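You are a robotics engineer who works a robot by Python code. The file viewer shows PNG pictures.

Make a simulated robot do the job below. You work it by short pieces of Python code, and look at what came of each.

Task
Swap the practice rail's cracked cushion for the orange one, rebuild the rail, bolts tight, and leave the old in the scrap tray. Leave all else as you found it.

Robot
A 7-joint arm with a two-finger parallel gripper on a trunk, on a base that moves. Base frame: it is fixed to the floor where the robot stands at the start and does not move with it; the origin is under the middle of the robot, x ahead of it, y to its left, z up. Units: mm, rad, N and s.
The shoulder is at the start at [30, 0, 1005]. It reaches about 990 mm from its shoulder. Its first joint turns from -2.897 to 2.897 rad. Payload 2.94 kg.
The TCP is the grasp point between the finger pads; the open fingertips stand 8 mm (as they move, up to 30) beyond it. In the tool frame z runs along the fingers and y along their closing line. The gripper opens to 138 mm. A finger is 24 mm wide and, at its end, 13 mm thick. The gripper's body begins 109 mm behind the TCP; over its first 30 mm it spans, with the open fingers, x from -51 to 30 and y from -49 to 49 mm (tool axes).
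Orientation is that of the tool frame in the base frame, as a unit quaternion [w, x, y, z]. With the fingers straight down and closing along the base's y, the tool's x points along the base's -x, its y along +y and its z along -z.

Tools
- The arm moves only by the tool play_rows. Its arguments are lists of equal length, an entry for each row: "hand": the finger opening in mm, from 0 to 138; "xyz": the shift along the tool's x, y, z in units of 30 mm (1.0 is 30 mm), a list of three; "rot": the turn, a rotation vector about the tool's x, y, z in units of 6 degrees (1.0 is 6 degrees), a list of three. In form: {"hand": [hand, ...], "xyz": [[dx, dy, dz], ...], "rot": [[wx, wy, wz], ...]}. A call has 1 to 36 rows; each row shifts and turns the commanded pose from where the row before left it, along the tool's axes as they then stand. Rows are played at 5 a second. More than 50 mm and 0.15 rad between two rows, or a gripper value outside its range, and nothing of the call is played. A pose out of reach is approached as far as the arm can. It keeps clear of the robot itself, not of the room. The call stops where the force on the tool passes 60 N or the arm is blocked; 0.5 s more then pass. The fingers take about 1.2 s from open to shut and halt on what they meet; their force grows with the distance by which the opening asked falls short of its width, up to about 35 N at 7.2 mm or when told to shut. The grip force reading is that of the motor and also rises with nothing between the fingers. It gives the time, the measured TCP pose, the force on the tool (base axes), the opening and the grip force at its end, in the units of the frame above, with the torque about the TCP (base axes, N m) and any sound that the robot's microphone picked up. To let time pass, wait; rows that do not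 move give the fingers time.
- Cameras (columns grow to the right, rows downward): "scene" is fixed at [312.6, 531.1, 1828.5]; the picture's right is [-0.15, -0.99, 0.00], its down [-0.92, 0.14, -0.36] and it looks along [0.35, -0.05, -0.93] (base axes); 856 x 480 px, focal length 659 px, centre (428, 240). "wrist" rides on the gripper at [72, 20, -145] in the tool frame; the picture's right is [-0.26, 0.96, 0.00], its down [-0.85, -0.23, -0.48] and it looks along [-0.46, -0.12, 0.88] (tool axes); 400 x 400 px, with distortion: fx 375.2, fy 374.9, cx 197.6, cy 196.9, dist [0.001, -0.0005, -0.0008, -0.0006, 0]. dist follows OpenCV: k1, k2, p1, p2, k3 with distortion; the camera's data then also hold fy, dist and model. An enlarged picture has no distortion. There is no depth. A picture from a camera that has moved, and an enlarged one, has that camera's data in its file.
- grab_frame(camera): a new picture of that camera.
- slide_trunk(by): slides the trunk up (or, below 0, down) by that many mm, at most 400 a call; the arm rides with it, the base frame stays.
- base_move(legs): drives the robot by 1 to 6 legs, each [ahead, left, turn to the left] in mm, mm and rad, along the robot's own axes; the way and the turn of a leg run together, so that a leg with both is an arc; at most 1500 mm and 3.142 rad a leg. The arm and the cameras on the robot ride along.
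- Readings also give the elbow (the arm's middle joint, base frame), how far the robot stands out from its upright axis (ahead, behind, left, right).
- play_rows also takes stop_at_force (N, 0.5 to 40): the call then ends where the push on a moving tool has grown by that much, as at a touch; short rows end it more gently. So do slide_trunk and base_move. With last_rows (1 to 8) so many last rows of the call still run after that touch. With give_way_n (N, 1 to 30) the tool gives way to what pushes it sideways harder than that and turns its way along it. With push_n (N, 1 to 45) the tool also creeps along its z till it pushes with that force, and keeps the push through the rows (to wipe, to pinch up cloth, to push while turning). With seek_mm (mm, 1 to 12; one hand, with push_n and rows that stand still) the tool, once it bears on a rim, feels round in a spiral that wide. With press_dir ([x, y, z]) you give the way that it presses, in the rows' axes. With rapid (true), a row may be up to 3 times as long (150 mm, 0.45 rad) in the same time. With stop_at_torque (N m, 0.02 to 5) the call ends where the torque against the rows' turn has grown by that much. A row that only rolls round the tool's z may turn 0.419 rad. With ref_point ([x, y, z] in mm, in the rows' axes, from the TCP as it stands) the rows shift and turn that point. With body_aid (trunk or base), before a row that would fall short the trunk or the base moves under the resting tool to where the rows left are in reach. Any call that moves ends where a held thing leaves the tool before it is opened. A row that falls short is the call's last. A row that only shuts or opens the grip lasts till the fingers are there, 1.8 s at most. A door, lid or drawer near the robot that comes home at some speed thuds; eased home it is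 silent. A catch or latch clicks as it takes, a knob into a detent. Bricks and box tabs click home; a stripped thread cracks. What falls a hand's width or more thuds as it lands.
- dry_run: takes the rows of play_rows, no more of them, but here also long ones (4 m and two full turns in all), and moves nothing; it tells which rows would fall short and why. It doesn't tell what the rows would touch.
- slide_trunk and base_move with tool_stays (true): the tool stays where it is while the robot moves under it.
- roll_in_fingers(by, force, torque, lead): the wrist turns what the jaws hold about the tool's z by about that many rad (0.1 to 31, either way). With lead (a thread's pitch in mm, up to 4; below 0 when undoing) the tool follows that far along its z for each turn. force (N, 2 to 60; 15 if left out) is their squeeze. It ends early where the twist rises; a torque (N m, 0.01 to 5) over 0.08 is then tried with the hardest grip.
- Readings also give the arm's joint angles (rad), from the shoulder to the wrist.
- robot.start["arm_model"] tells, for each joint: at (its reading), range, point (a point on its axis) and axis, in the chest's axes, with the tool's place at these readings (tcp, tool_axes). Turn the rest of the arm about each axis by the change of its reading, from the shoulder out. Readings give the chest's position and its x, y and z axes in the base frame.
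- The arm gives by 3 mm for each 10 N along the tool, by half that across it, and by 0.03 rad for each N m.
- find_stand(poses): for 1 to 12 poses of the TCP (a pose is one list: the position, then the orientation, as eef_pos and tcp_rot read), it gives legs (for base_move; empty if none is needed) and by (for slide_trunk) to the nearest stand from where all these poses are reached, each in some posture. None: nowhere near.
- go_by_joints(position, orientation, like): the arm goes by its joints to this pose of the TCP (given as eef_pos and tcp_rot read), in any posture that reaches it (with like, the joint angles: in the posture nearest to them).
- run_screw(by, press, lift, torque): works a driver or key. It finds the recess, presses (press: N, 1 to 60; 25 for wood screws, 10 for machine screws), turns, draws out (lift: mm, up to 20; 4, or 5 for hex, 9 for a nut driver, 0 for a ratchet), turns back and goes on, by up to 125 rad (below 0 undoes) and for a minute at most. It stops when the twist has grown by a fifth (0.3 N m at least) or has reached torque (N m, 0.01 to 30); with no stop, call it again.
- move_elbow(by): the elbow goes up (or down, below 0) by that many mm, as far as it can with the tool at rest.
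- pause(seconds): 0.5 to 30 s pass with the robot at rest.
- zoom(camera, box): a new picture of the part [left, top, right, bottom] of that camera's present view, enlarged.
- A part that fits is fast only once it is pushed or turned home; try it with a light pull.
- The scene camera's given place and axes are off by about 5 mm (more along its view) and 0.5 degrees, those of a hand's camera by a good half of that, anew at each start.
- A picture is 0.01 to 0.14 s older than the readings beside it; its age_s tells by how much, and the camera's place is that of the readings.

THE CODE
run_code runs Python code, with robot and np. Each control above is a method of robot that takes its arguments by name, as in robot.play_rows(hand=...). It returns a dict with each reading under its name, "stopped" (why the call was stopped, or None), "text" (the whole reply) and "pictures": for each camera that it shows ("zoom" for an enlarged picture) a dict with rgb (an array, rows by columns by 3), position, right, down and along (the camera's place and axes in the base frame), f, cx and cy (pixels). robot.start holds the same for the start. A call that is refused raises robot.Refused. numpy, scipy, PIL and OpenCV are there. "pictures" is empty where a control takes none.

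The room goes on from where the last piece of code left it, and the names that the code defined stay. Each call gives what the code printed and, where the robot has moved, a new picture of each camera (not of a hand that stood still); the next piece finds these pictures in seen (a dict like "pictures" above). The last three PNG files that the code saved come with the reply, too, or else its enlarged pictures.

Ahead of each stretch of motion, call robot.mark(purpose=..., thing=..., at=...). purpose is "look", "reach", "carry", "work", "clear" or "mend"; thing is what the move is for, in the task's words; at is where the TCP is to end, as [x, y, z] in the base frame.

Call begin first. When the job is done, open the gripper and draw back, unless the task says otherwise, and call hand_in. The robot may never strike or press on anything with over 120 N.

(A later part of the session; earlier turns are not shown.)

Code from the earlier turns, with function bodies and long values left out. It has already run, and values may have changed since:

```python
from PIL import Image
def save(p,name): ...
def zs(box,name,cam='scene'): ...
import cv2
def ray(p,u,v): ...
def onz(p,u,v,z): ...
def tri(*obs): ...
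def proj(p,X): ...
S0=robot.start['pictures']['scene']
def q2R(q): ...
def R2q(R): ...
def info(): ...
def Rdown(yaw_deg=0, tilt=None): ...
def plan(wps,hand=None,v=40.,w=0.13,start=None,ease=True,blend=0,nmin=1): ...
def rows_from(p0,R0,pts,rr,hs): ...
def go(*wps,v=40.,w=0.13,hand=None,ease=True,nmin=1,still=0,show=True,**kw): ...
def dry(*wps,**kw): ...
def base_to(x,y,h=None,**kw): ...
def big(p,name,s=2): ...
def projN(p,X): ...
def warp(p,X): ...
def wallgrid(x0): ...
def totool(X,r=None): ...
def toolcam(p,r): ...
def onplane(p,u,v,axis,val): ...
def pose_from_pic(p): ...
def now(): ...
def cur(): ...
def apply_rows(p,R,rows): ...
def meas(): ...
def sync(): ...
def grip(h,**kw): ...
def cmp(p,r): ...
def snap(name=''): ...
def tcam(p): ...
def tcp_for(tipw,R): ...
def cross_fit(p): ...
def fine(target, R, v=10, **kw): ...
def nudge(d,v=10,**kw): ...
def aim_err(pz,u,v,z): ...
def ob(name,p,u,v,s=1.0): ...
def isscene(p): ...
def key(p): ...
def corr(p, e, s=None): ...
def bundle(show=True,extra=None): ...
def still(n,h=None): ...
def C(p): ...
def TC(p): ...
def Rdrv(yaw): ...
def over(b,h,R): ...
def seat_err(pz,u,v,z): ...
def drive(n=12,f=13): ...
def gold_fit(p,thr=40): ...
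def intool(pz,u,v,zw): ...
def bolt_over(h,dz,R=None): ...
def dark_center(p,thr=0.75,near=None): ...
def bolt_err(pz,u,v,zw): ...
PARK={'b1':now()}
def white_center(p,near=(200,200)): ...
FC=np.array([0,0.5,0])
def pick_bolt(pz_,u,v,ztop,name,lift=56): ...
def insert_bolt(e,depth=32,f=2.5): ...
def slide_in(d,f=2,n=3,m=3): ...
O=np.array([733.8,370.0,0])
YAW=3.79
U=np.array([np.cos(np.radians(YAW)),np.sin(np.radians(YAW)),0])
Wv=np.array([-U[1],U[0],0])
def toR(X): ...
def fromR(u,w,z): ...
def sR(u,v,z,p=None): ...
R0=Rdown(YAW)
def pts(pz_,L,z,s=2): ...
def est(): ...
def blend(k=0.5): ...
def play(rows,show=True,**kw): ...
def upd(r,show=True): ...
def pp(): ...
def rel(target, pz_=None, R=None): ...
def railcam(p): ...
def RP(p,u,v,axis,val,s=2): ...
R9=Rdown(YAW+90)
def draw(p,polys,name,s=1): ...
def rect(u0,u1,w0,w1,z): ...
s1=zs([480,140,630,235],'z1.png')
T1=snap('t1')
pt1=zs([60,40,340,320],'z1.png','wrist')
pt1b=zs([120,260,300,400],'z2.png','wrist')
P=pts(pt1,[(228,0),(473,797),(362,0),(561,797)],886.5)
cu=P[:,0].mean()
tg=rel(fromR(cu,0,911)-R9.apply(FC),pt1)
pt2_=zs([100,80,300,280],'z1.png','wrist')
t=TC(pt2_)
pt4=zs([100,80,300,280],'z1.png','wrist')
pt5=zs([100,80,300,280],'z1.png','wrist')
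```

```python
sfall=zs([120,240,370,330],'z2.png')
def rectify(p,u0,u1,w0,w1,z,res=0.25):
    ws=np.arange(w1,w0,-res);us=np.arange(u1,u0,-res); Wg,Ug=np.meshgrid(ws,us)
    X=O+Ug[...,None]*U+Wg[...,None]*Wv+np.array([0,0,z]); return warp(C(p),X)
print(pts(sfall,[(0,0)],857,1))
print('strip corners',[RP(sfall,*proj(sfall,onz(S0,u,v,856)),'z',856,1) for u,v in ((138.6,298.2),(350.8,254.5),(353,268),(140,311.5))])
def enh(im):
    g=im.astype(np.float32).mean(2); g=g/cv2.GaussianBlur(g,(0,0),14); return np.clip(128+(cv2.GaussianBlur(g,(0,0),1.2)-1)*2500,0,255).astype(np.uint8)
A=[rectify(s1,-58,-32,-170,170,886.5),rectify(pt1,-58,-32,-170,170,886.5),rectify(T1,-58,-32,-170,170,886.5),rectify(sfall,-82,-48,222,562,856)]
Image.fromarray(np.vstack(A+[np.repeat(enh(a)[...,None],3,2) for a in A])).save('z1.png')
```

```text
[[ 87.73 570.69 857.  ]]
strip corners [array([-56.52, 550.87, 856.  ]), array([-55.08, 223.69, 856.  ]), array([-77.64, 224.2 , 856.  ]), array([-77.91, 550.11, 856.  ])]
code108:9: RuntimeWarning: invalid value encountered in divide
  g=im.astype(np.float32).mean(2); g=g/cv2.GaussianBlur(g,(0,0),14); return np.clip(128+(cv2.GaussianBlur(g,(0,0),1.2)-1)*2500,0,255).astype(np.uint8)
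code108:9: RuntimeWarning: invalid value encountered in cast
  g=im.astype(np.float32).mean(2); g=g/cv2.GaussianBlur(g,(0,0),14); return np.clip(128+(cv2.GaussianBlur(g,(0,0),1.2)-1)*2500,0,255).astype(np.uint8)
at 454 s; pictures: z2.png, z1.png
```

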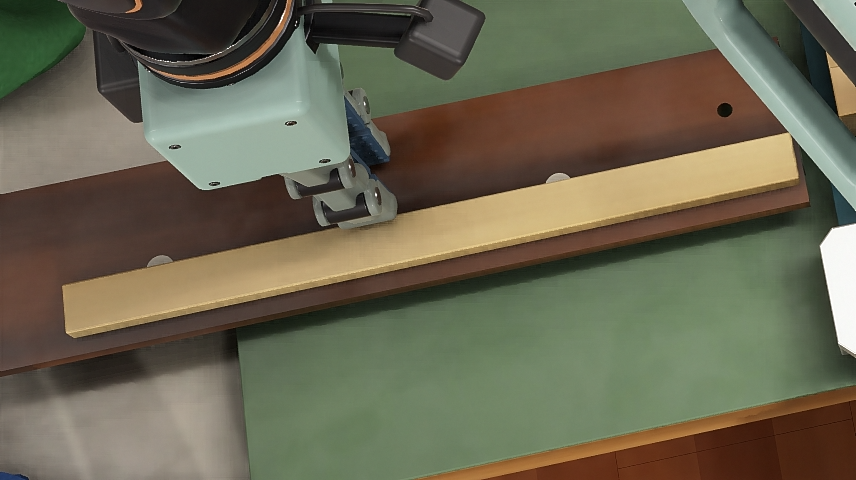

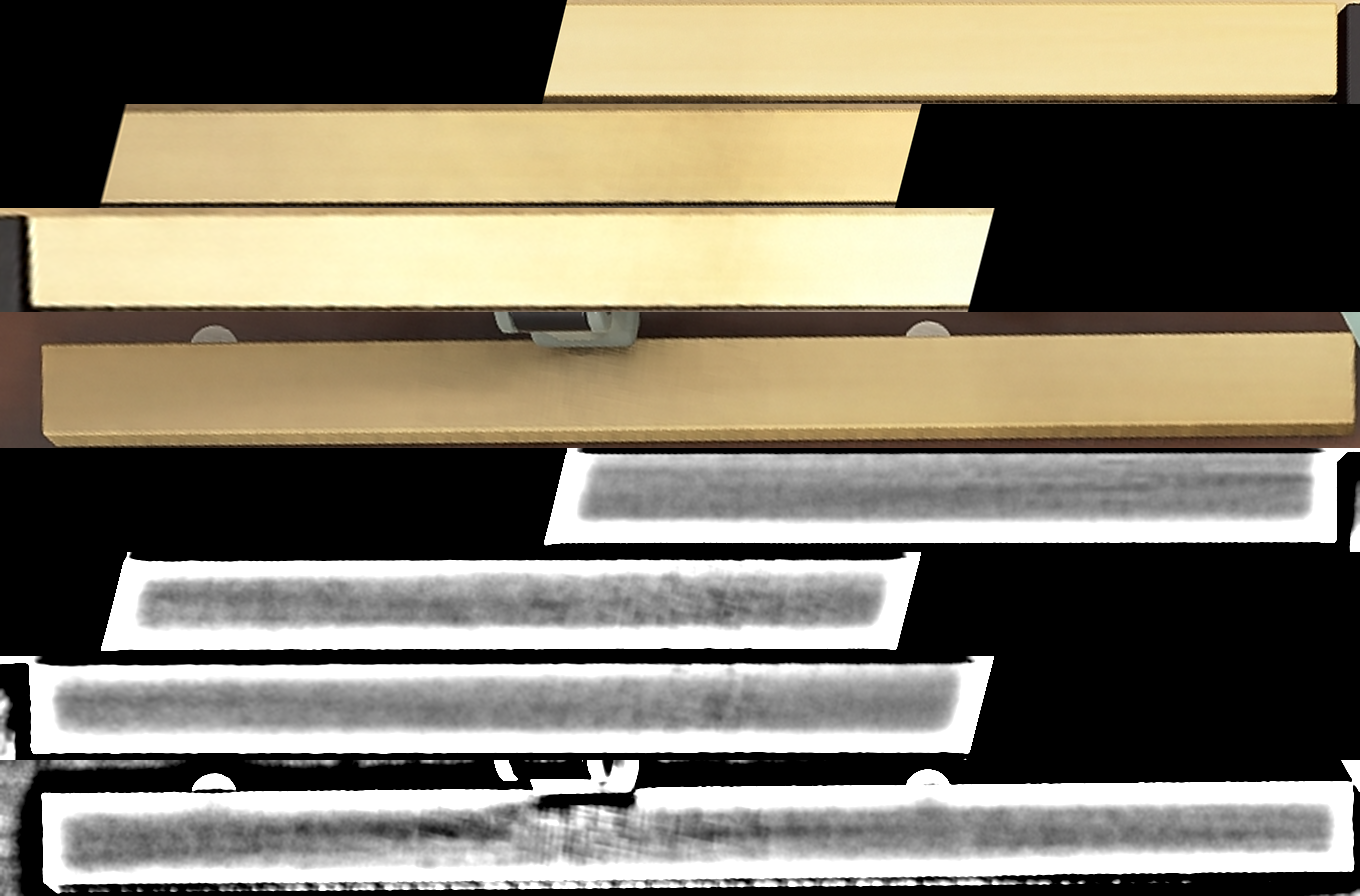

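```python
def ok(r): 
    if r['stopped']: print('!!!',r['stopped'])
    return not r['stopped']
robot.mark(purpose='clear',thing='wooden strip',at=(cur()[0]+[0,0,40]).tolist())
tg=fromR(-45,170.3,935)-R0.apply(FC)
c,Rc=cur()
robot.mark(purpose='reach',thing='left end piece',at=tg.tolist())
go((c+[0,0,35],R9,18),(fromR(-42,330,950),Rdown(YAW+55),20),(tg+[0,0,15]+Wv*12,Rdown(YAW+5),20),(tg,R0,20),still=1)
pp()
U1=snap('u1')
pu1=zs([110,60,280,230],'z1.png','wrist');big(pu1,'z1.png')
sstrip=zs([230,240,365,316],'z2.png')
```

```text
t 457.6 rail [-41.9 171.9 935.5] F [-0.1  0.4  0.3] Tq [0.01 0.02 0.02] w 19.8 gf 0.0 
  cam rail [-42.27 170.38 934.79] z [-0.0084, -0.0062, -0.9999] yaw 3.82 | err [ 2.68  0.76 -0.21] [-0.0062, 0.0084, 0.0004]
at 458 s; pictures: scene, wrist, z1.png, z2.png
```

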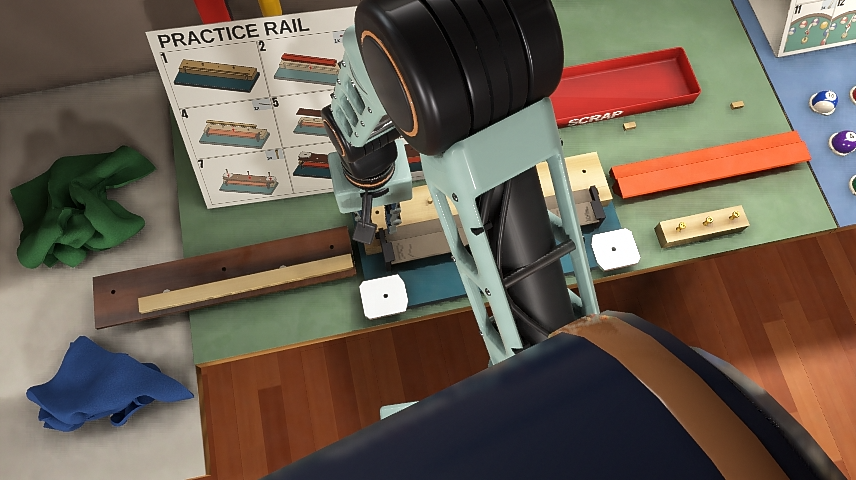

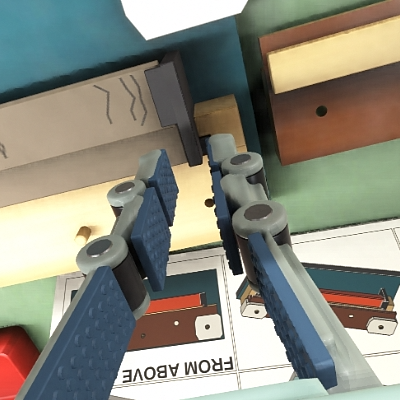

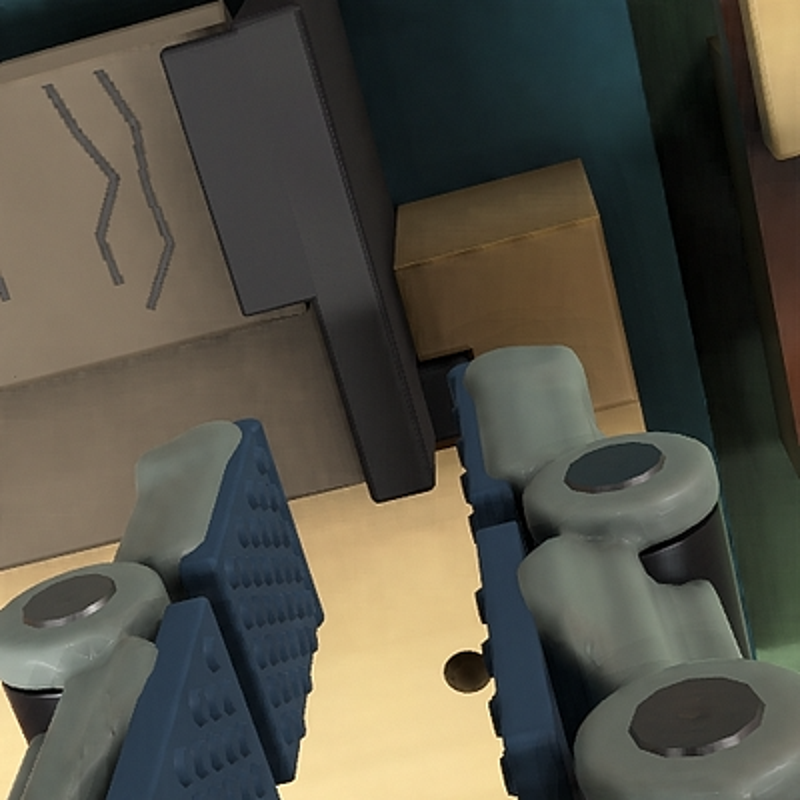

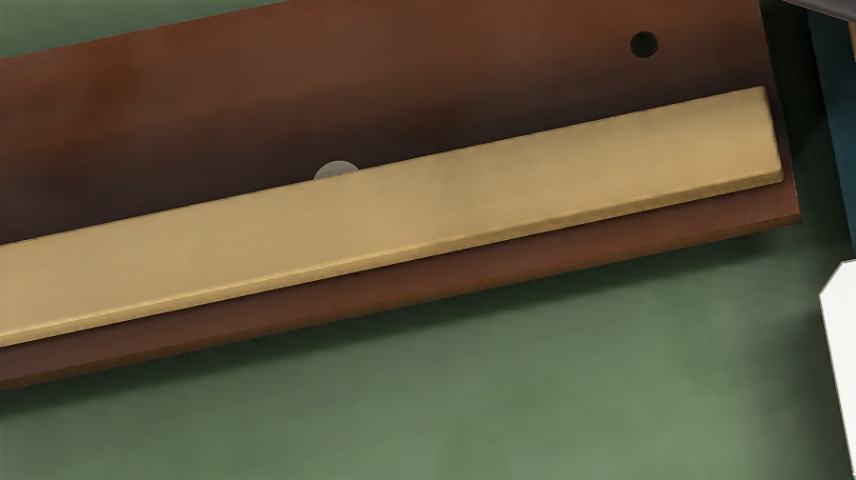

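```python
blend(0.9)
P=pts(pu1,[(374,503),(434,491),(314,298),(245,316),(161,53),(300,8)],885.8); print(P)
print('body',pts(pu1,[(395,270),(598,214),(470,350),(420,361),(466,671)],871))
pu1s=zs([255,0,400,100],'z2.png','wrist');big(pu1s,'z2.png')
cw=(P[0,1]+P[1,1])/2; ub=(P[0,0]+P[1,0])/2
tg=rel(fromR(ub-11,cw,904)-R0.apply(FC),pu1); print(toR(tg))
go((tg+[0,0,10],R0,19),v=12)
go((tg+[0,0,-6],R0,18),v=2,stop_at_force=2)
pp()
pu2=zs([110,60,280,230],'z1.png','wrist');big(pu2,'z1.png')
```

```text
[[-32.2  166.51 885.8 ]
 [-31.91 173.84 885.8 ]
 [-58.14 166.59 885.8 ]
 [-58.1  158.43 885.8 ]
 [-87.77 158.35 885.8 ]
 [-88.39 173.88 885.8 ]]
body [[-54.9  174.9  871.  ]
 [-55.37 199.94 871.  ]
 [-42.89 181.25 871.  ]
 [-43.07 174.93 871.  ]
 [  0.8  169.91 871.  ]]
[-43.17 170.32 904.34]
t 458.7 rail [-44.  172.7 915.4] F [ 0.1 -0.4  0.1] Tq [0.02 0.03 0.  ] w 19.8 gf 0.1 
t 460.6 rail [-44.5 171.  908.1] F [ 0.2 -0.1 -0.1] Tq [ 0.01 -0.02  0.  ] w 18.0 gf 0.1 stopped in row 7: the force on the tool changed by as much as was asked
  cam rail [-45.15 171.23 907.15] z [0.0029, -0.0025, -1.0] yaw 3.90 | err [-2.03  0.78 -0.47] [-0.0025, -0.0029, 0.0019]
at 461 s; pictures: scene, wrist, z2.png, z1.png
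```

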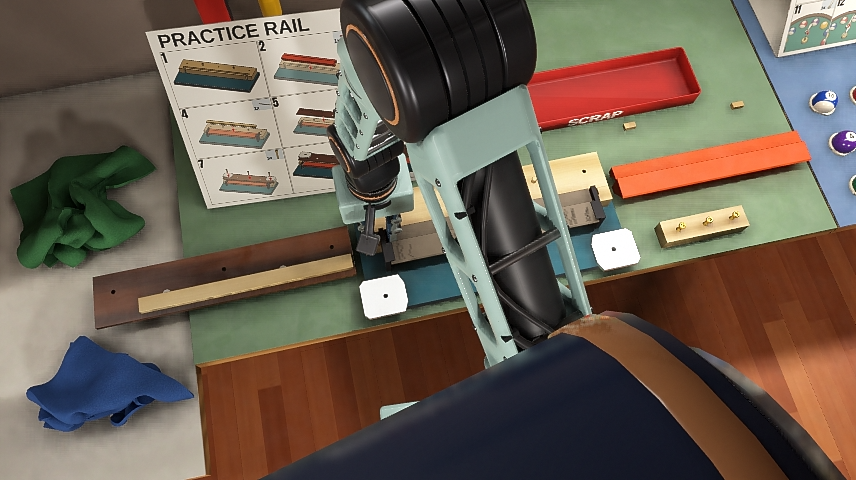

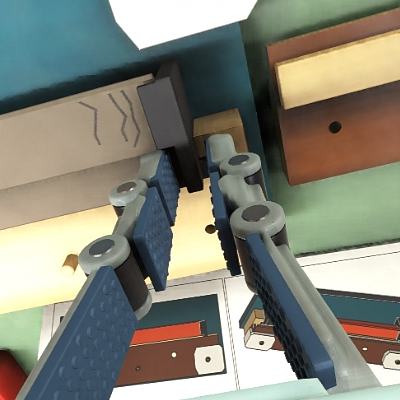

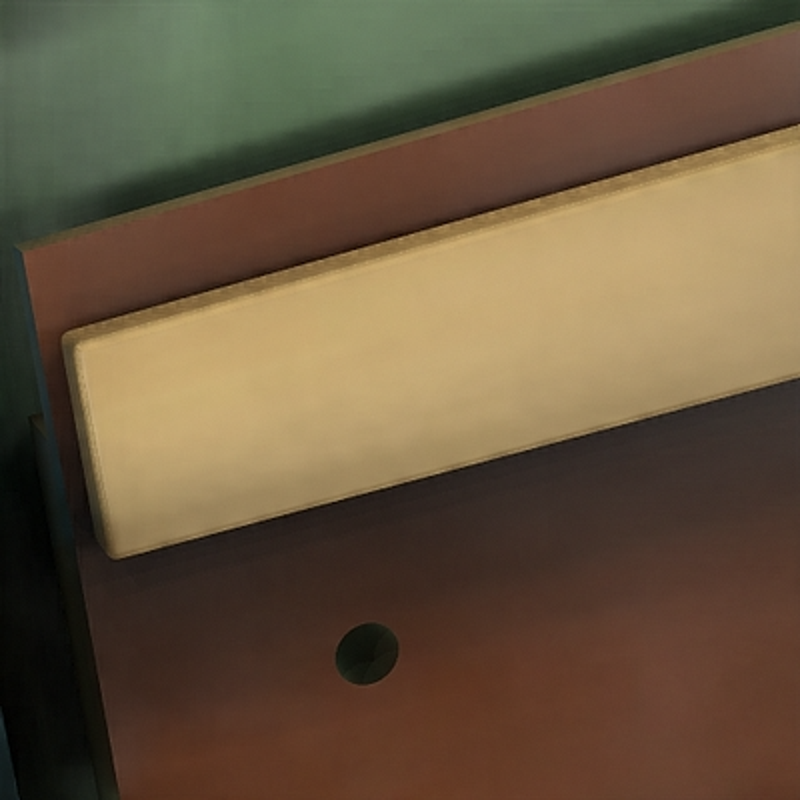

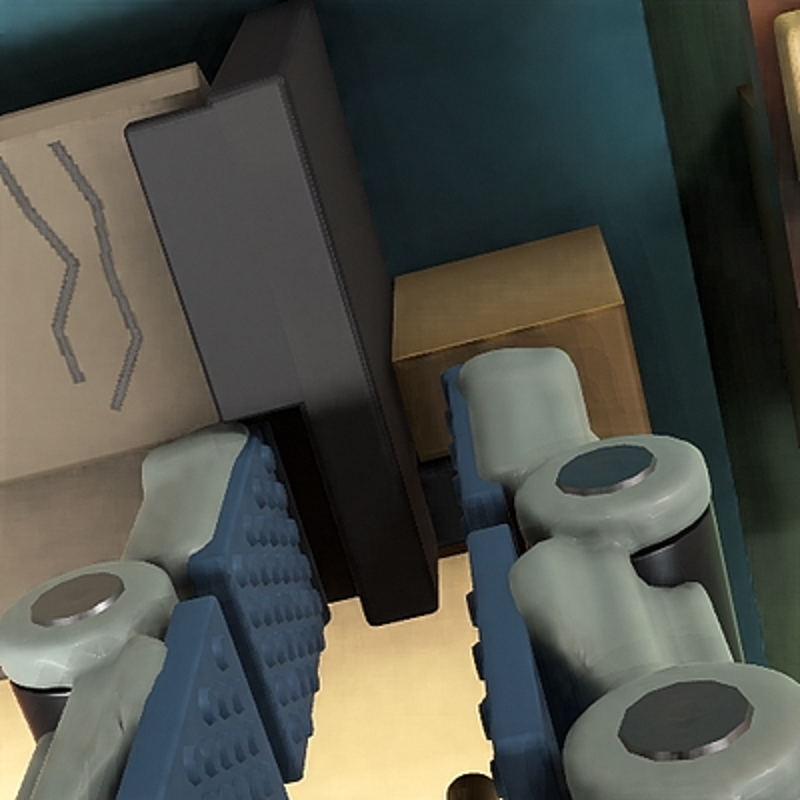

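```python
t=TC(pu2); print([onz(t,u/2,v/2,21.8) for u,v in ((367,627),(437,613),(302,403),(125,128),(281,78))])
nudge(U*1.0-Wv*0.6+[0,0,0.6],v=2)
grip(2)
ELG=est(); pp()
pu3=zs([110,60,280,230],'z1.png','wrist')
robot.mark(purpose='carry',thing='left end piece',at=(cur()[0]+[0,0,55]).tolist())
r=nudge([0,0,25],v=3,stop_at_force=8)
pu4=zs([110,60,280,230],'z2.png','wrist')
if ok(r): r=nudge([0,0,33],v=5,stop_at_force=8,still=1)
pp()
pu5=zs([110,60,280,230],'z1.png','wrist')
Image.fromarray(np.hstack([pu3['rgb'],pu4['rgb']])).resize((1600,800),Image.BICUBIC).save('z2.png');big(pu5,'z1.png')
se=zs([350,195,440,275],'z3.png')
```

```text
[array([-12.76,  -4.4 ,  21.8 ]), array([-13.02,   3.24,  21.8 ]), array([13.27, -3.93, 21.8 ]), array([ 43.29, -12.14,  21.8 ]), array([43.91,  3.12, 21.8 ])]
t 461.1 rail [-42.7 170.3 907. ] F [ 0.  -0.3  0.9] Tq [-0.02 -0.02 -0.02] w 18.0 gf 0.1 
t 461.9 rail [-44.  169.6 906.8] F [-0.3  0.5  0.6] Tq [ 0.03  0.05 -0.01] w 8.1 gf 34.6 mean force: [0.42, 0.51, 0.46]
  cam rail [-44.36 169.74 907.53] z [0.003, -0.0003, -1.0] yaw 3.79 | err [-2.18 -0.12 -0.7 ] [-0.0003, -0.003, -0.0]
t 464.2 rail [-43.1 170.1 931.8] F [-0.3  1.6 -1.3] Tq [ 0.11  0.02 -0.06] w 8.1 gf 34.9 
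t 466.5 rail [-43.3 169.8 966.3] F [ 0.2 -0.5 -0.9] Tq [-0.01 -0.02 -0.02] w 8.1 gf 34.8 
  cam rail [-43.84 169.15 965.1 ] z [0.0039, -0.0013, -1.0] yaw 3.93 | err [-1.63 -0.68 -1.12] [-0.0013, -0.0039, 0.0025]
at 467 s; pictures: scene, wrist, z2.png, z1.png, z3.png
```

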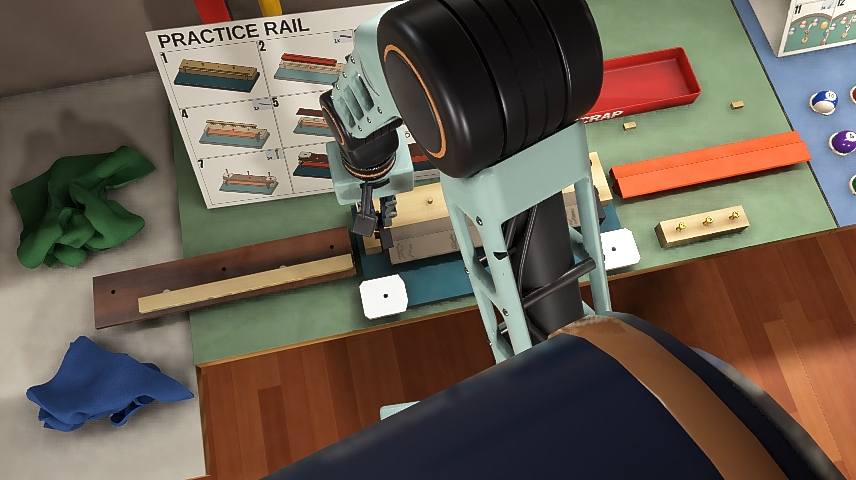

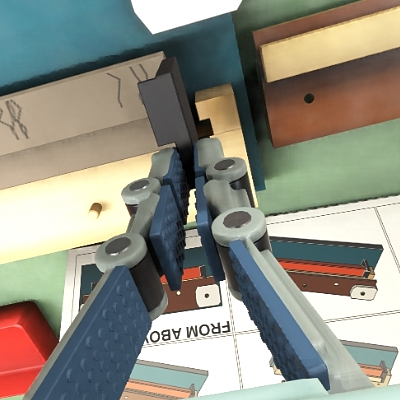

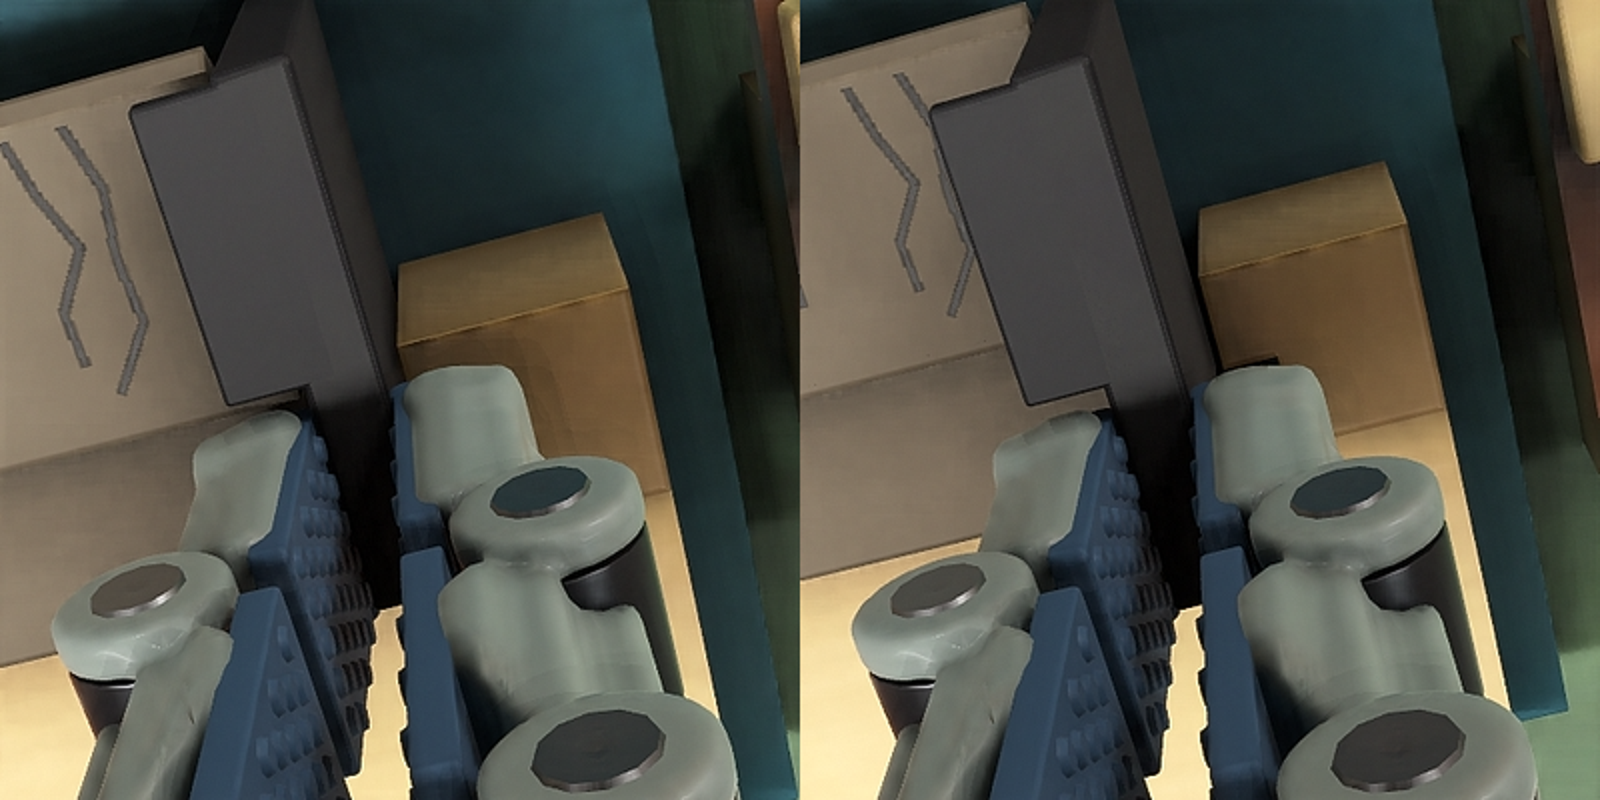

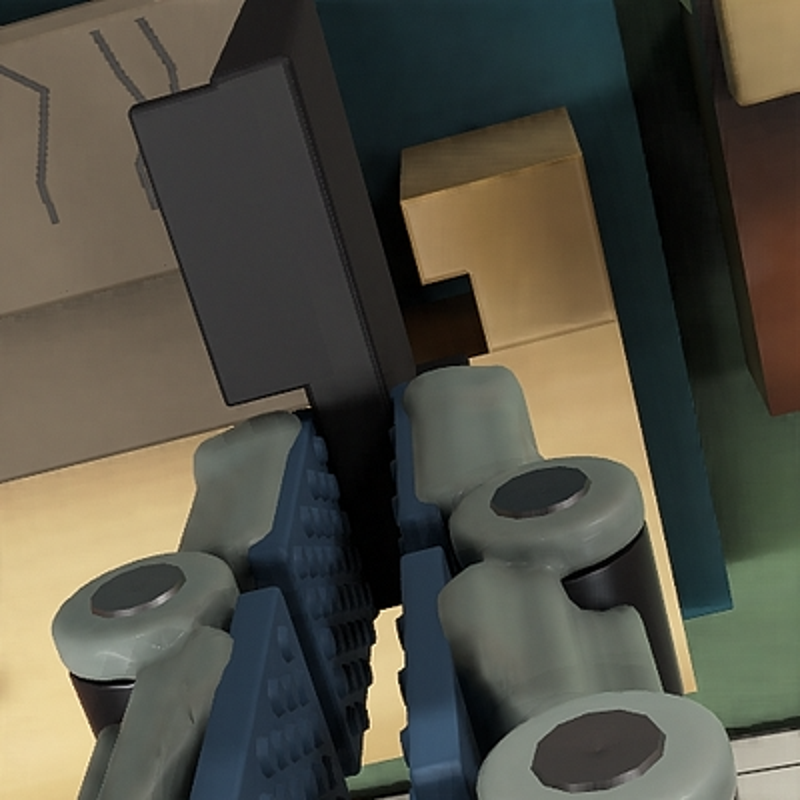

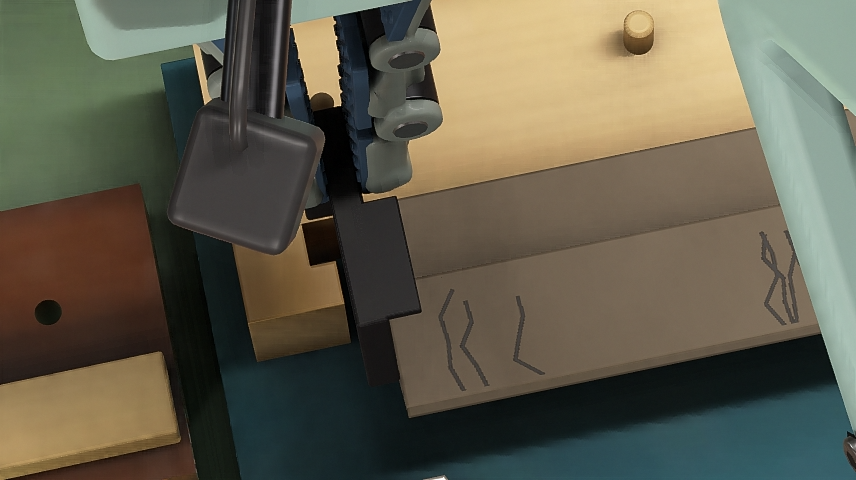

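```python
ELUP=snap('elup'); blend(0.6)
robot.mark(purpose='carry',thing='left end piece',at=fromR(-108,275,888).tolist())
r=go((fromR(-100,262,955),R0),(fromR(-108,275,935),R0),(fromR(-108,275,897),R0),v=20)
if ok(r): r=go((fromR(-108,275,880),R0),v=2,stop_at_force=2)
PARK['eL']=est(); pp()
pu6=zs([110,40,280,210],'z1.png','wrist');big(pu6,'z1.png')
zs([270,255,390,345],'z2.png');
```

```text
t 469.2 rail [-108.9  274.9  897.2] F [ 0.3  0.3 -0.2] Tq [ 0.02 -0.01  0.05] w 8.1 gf 34.5 
t 471.2 rail [-108.7  275.   888.7] F [ 0.2 -0.8  0.3] Tq [ 0.    0.   -0.04] w 8.1 gf 34.8 stopped in row 7: the force on the tool changed by as much as was asked
  cam rail [-109.86  275.8   887.33] z [0.0004, 0.0066, -1.0] yaw 3.87 | err [-1.91  0.68 -0.69] [0.0066, -0.0004, 0.0014]
at 471 s; pictures: scene, wrist, z1.png, z2.png
```

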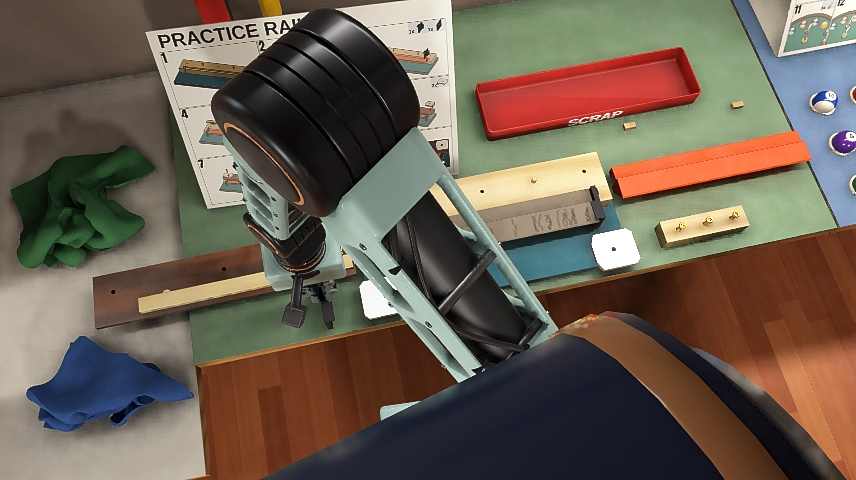

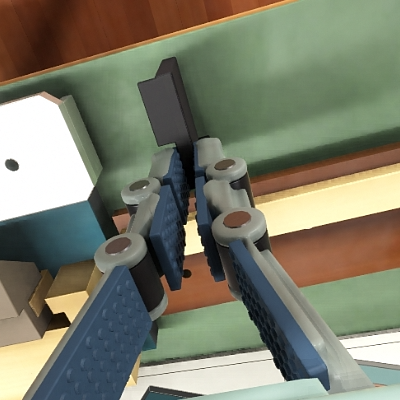

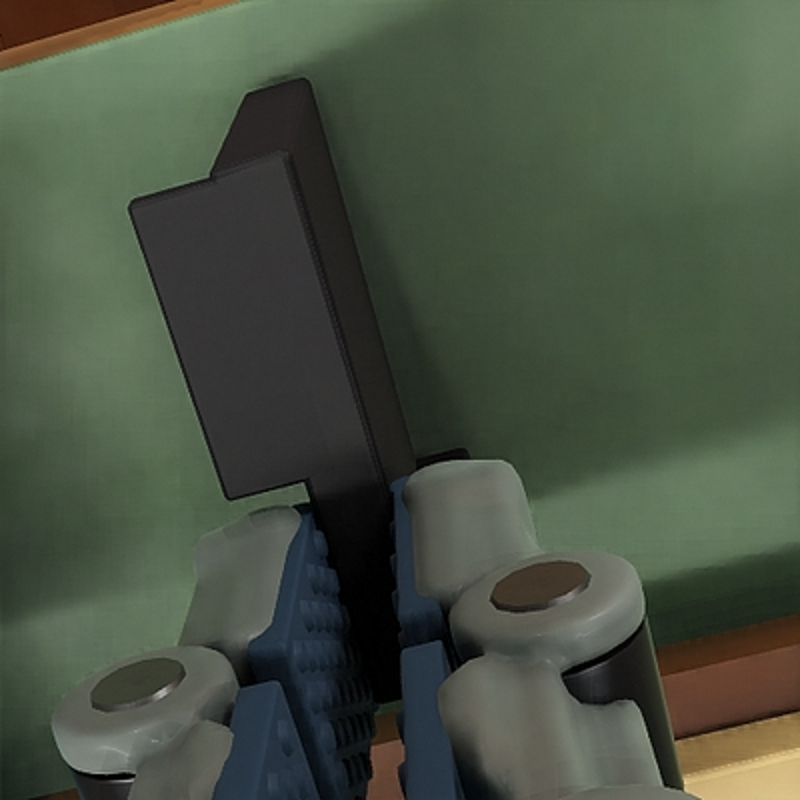

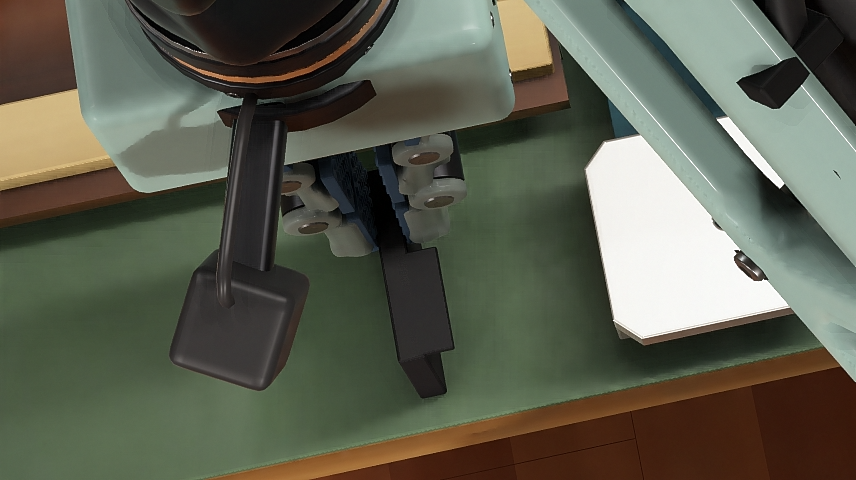

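```python
robot.mark(purpose='clear',thing='left end piece',at=(cur()[0]+[0,0,30]).tolist())
play(dict(hand=[7,11,16,20],xyz=[[0,0,0]]*4,rot=[[0,0,0]]*4))
c,Rc=cur()
go((c+U*2+[0,0,6],R0),(c+U*3+[0,0,22],R0),v=8)
pu7=zs([110,40,280,210],'z2.png','wrist');big(pu7,'z2.png')
tg=fromR(-44,-170.3,930)-R0.apply(FC)
robot.mark(purpose='reach',thing='right end piece',at=tg.tolist())
go((fromR(-95,235,950),R0),(tg+Wv*25+[0,0,20],R0),(tg,R0),still=1)
pp()
pv1=zs([110,60,280,230],'z1.png','wrist');big(pv1,'z1.png');V1=snap('v1')
```

```text
t 472.5 rail [-108.7  275.   888.7] F [0.4 0.6 0. ] Tq [0.   0.01 0.01] w 20.2 gf 0.0 mean force: [-0.21, -0.07, 0.37]
t 473.8 rail [-106.   274.4  907.8] F [-1.   0.3 -0.2] Tq [0.   0.02 0.02] w 20.2 gf 0.1 
t 477.2 rail [ -45.2 -172.8  928.5] F [0.6 0.1 0.1] Tq [-0.02  0.    0.04] w 20.2 gf 0.0 
  cam rail [ -44.93 -172.23  927.5 ] z [-0.0011, 0.0083, -1.0] yaw 3.93 | err [-0.83 -1.49 -2.5 ] [0.0083, 0.0011, 0.0025]
at 477 s; pictures: scene, wrist, z2.png, z1.png
```

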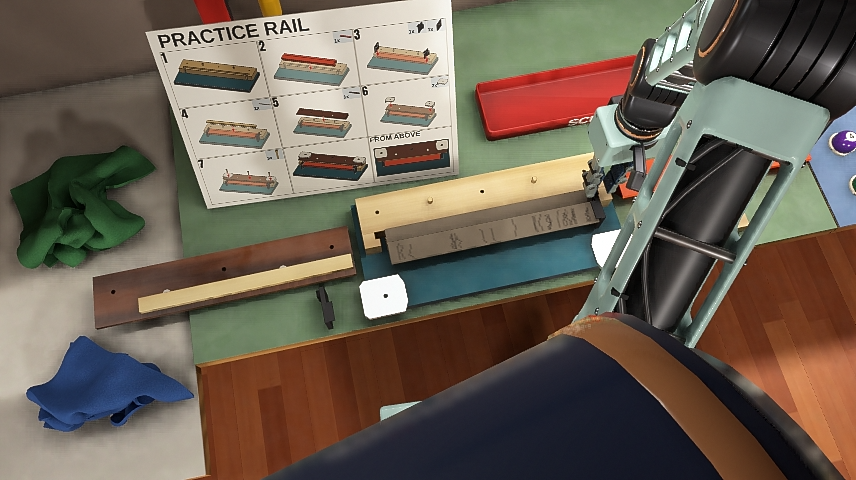

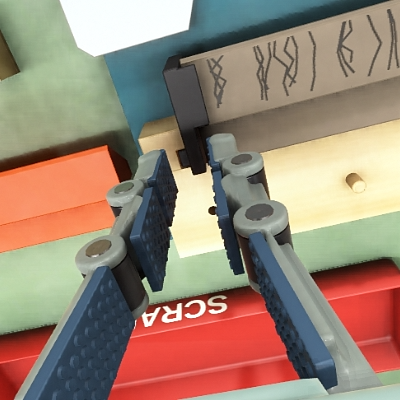

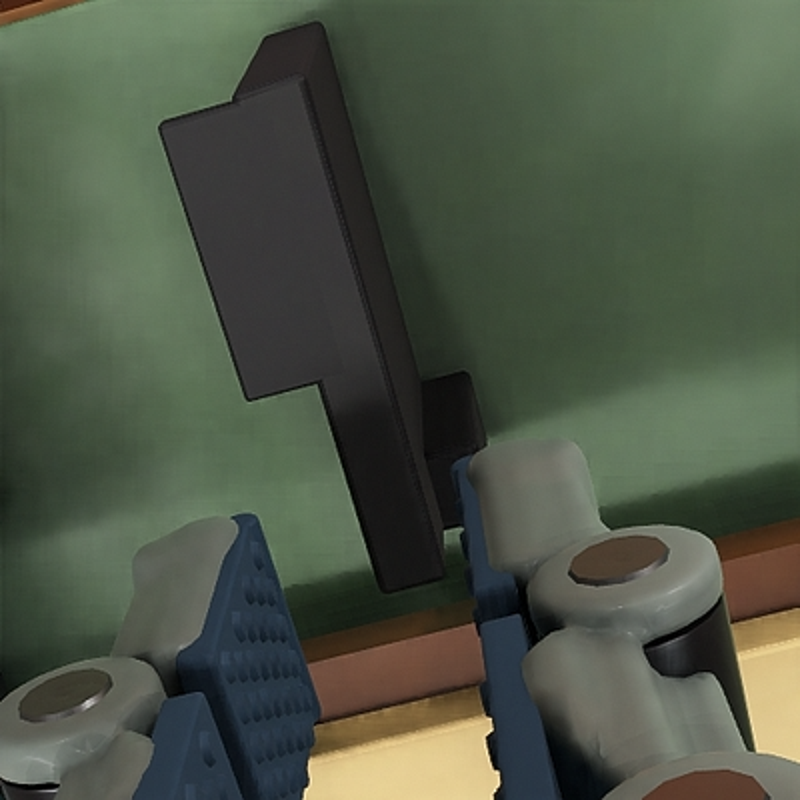

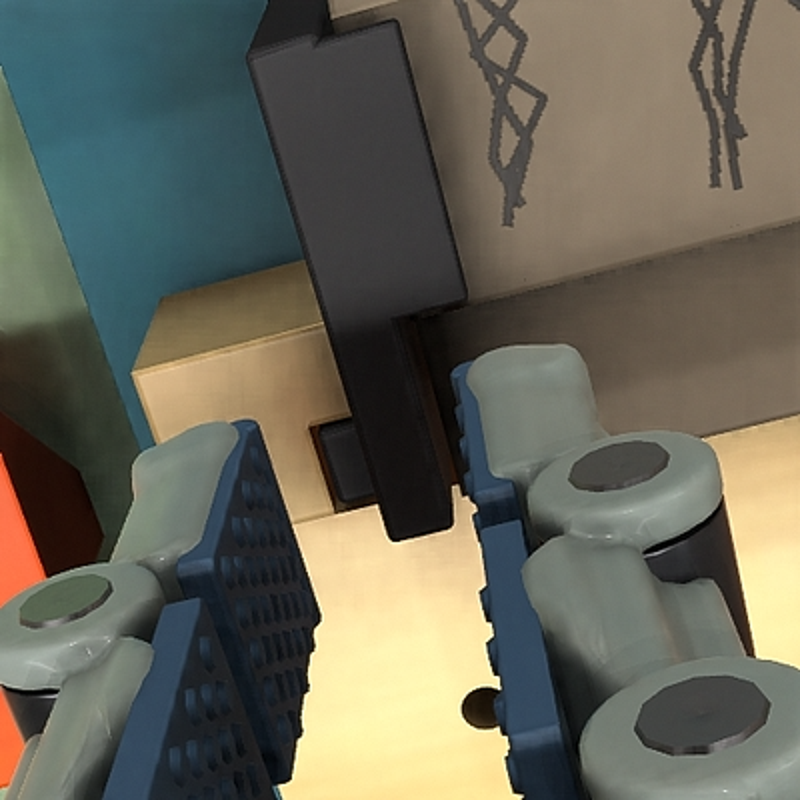

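```python
blend(0.7)
P=pts(pv1,[(389,542),(453,531),(393,318),(468,303),(399,20),(249,55)],885.8); print(P)
print('body',pts(pv1,[(132,371),(310,425),(335,515),(482,708)],871),'cushion',pts(pv1,[(414,316),(456,482),(800,412)],879))
cw=(P[0,1]+P[1,1])/2; ub=(P[0,0]+P[1,0])/2
tg=rel(fromR(ub-11.6,cw,907)-R0.apply(FC),pv1); print(toR(tg))
go((tg+[0,0,7],R0,19),v=12)
go((tg+[0,0,-4],R0,18),v=2,stop_at_force=2)
pp()
pv2=zs([110,60,280,230],'z1.png','wrist');big(pv2,'z1.png')
```

```text
[[ -32.3  -174.07  885.8 ]
 [ -31.76 -166.53  885.8 ]
 [ -58.19 -166.69  885.8 ]
 [ -57.75 -158.37  885.8 ]
 [ -88.02 -158.12  885.8 ]
 [ -88.6  -173.74  885.8 ]]
body [[ -55.21 -199.8   871.  ]
 [ -43.21 -181.16  871.  ]
 [ -30.95 -181.48  871.  ]
 [   0.81 -170.29  871.  ]] cushion [[ -55.71 -164.92  879.  ]
 [ -34.79 -165.22  879.  ]
 [ -33.15 -124.41  879.  ]]
[ -43.45 -170.56  908.1 ]
t 478.5 rail [ -45.6 -170.7  914.7] F [-0.5  0.3 -0.4] Tq [ 0.01 -0.04  0.03] w 18.9 gf 0.1 
t 480.7 rail [ -43.3 -169.   905.5] F [ 0.4 -0.2  0.8] Tq [-0.01  0.    0.01] w 18.5 gf 0.0 stopped in row 7: the force on the tool changed by as much as was asked
  cam rail [ -43.2  -168.83  904.3 ] z [0.0013, -0.0005, -1.0] yaw 3.76 | err [ 0.14  1.74 -0.6 ] [-0.0005, -0.0013, -0.0004]
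at 481 s; pictures: scene, wrist, z1.png
```

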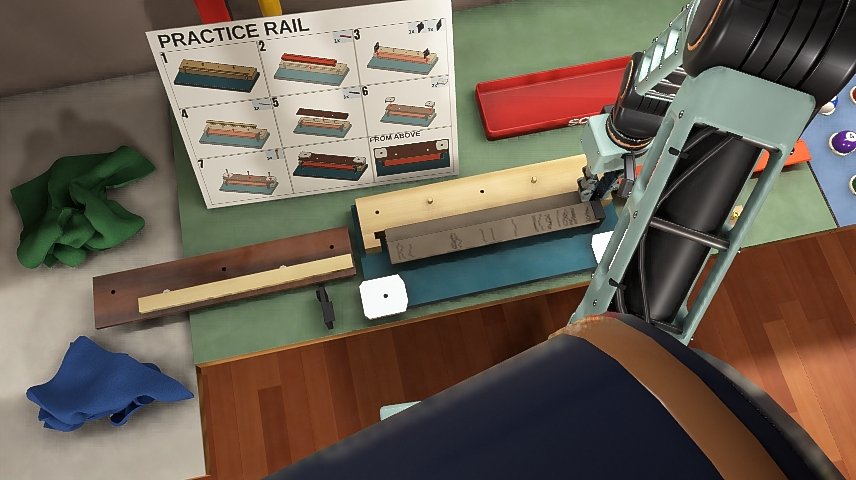

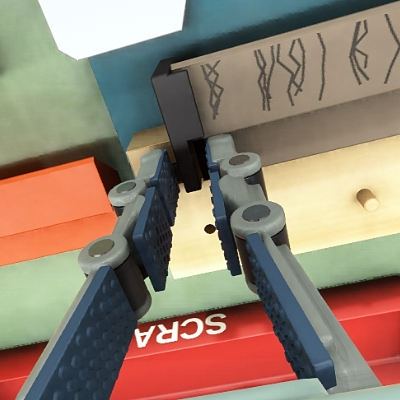

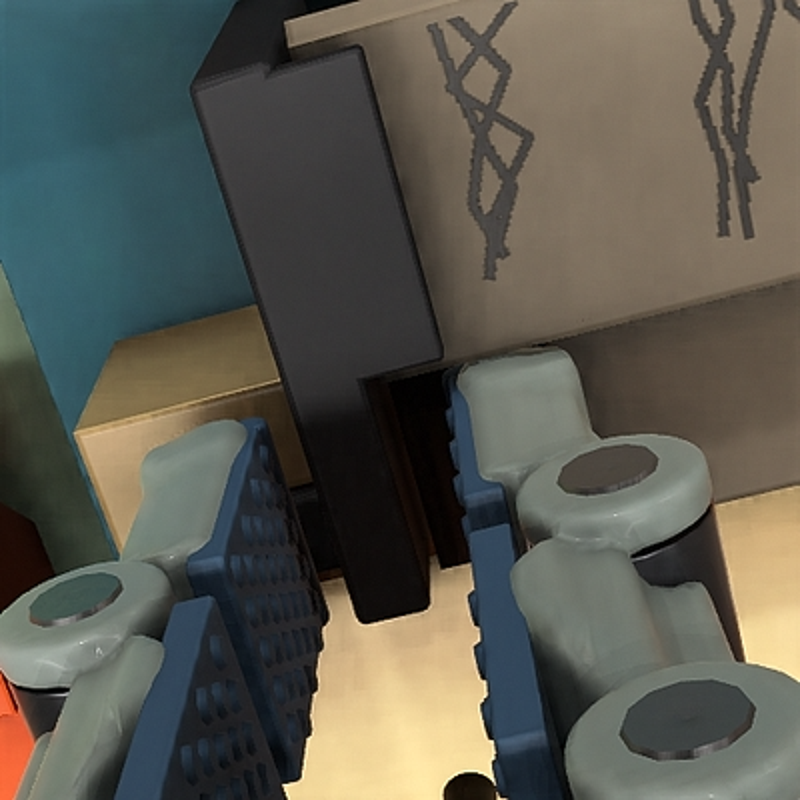

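```python
t=TC(pv2); Q=np.array([onz(t,u/2,v/2,19.2) for u,v in ((361,625),(430,610),(361,379),(442,360),(191,92))]); print(Q)
dy=(Q[0,1]+Q[1,1])/2-FC[1]
nudge(Wv*dy+[0,0,0.7],v=2)
grip(2)
ERG=est(); pp()
pv3=zs([110,60,280,230],'z1.png','wrist')
robot.mark(purpose='carry',thing='right end piece',at=(cur()[0]+[0,0,58]).tolist())
r=nudge([0,0,58],v=4,stop_at_force=8,still=1)
pp()
pv5=zs([110,60,280,230],'z1.png','wrist');ERUP=snap('erup')
Image.fromarray(np.hstack([pv3['rgb'],pv5['rgb']])).resize((1600,800),Image.BICUBIC).save('z1.png')
```

```text
[[-11.07  -4.52  19.2 ]
 [-11.19   2.92  19.2 ]
 [ 15.08   2.76  19.2 ]
 [ 14.96  10.88  19.2 ]
 [ 45.23  -4.77  19.2 ]]
t 481.3 rail [ -43.7 -170.4  905.4] F [-0.9 -0.3  0.6] Tq [ 0.01 -0.01 -0.01] w 18.5 gf 0.1 
t 482.0 rail [ -43.7 -170.4  905.3] F [-0.2  0.6  0. ] Tq [ 0.02 -0.01  0.  ] w 8.1 gf 35.1 mean force: [0.06, -0.28, -0.16]
  cam rail [ -43.64 -172.37  905.41] z [0.0026, -0.0012, -1.0] yaw 3.80 | err [-0.15 -0.52 -0.19] [-0.0012, -0.0026, 0.0003]
t 485.6 rail [ -42.6 -172.   962.7] F [ 0.3 -0.1 -0.2] Tq [-0.01 -0.01  0.  ] w 8.1 gf 34.8 
  cam rail [ -44.77 -170.66  961.57] z [0.0023, -0.0004, -1.0] yaw 3.81 | err [-1.39  1.11 -2.03] [-0.0004, -0.0023, 0.0004]
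at 486 s; pictures: scene, wrist, z1.png
```

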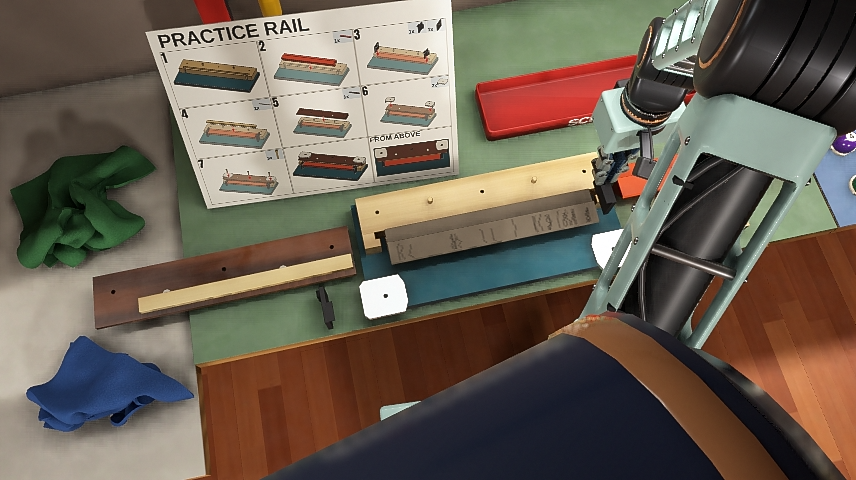

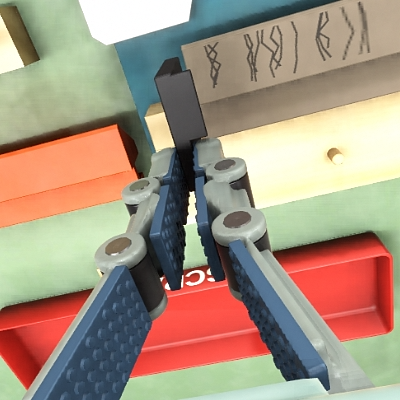

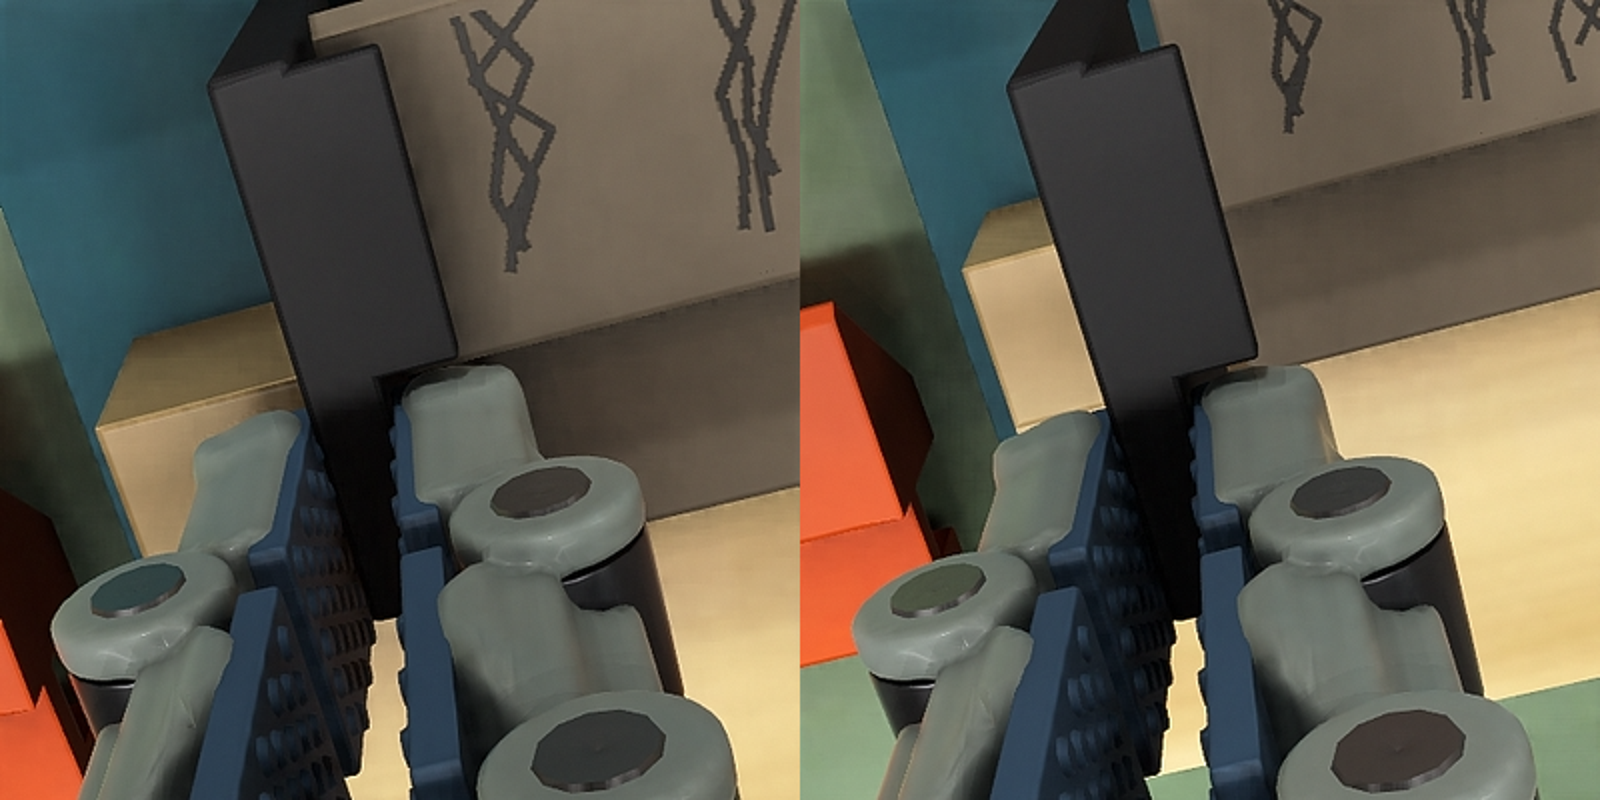

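```python
robot.mark(purpose='carry',thing='right end piece',at=fromR(-100,-252,886).tolist())
r=go((fromR(-92,-243,953),R0),(fromR(-100,-252,935),R0),(fromR(-100,-252,896),R0),v=20)
if ok(r): r=go((fromR(-100,-252,878),R0),v=2,stop_at_force=2)
PARK['eR']=est(); pp()
pv6=zs([110,40,280,210],'z1.png','wrist');big(pv6,'z1.png');V6=snap('v6')
```

```text
t 487.8 rail [ -99.7 -252.2  896.9] F [-0.2  0.2 -0.8] Tq [-0.04  0.02  0.03] w 8.1 gf 35.3 
t 489.9 rail [-100.7 -249.7  885.3] F [-0.7  0.5  0.1] Tq [-0.03 -0.02 -0.01] w 8.1 gf 34.5 stopped in row 8: the force on the tool changed by as much as was asked
  cam rail [-100.36 -251.34  885.85] z [-0.0007, -0.0064, -1.0] yaw 3.80 | err [-0.4   0.63  0.27] [-0.0064, 0.0007, 0.0002]
at 490 s; pictures: scene, wrist, z1.png
```

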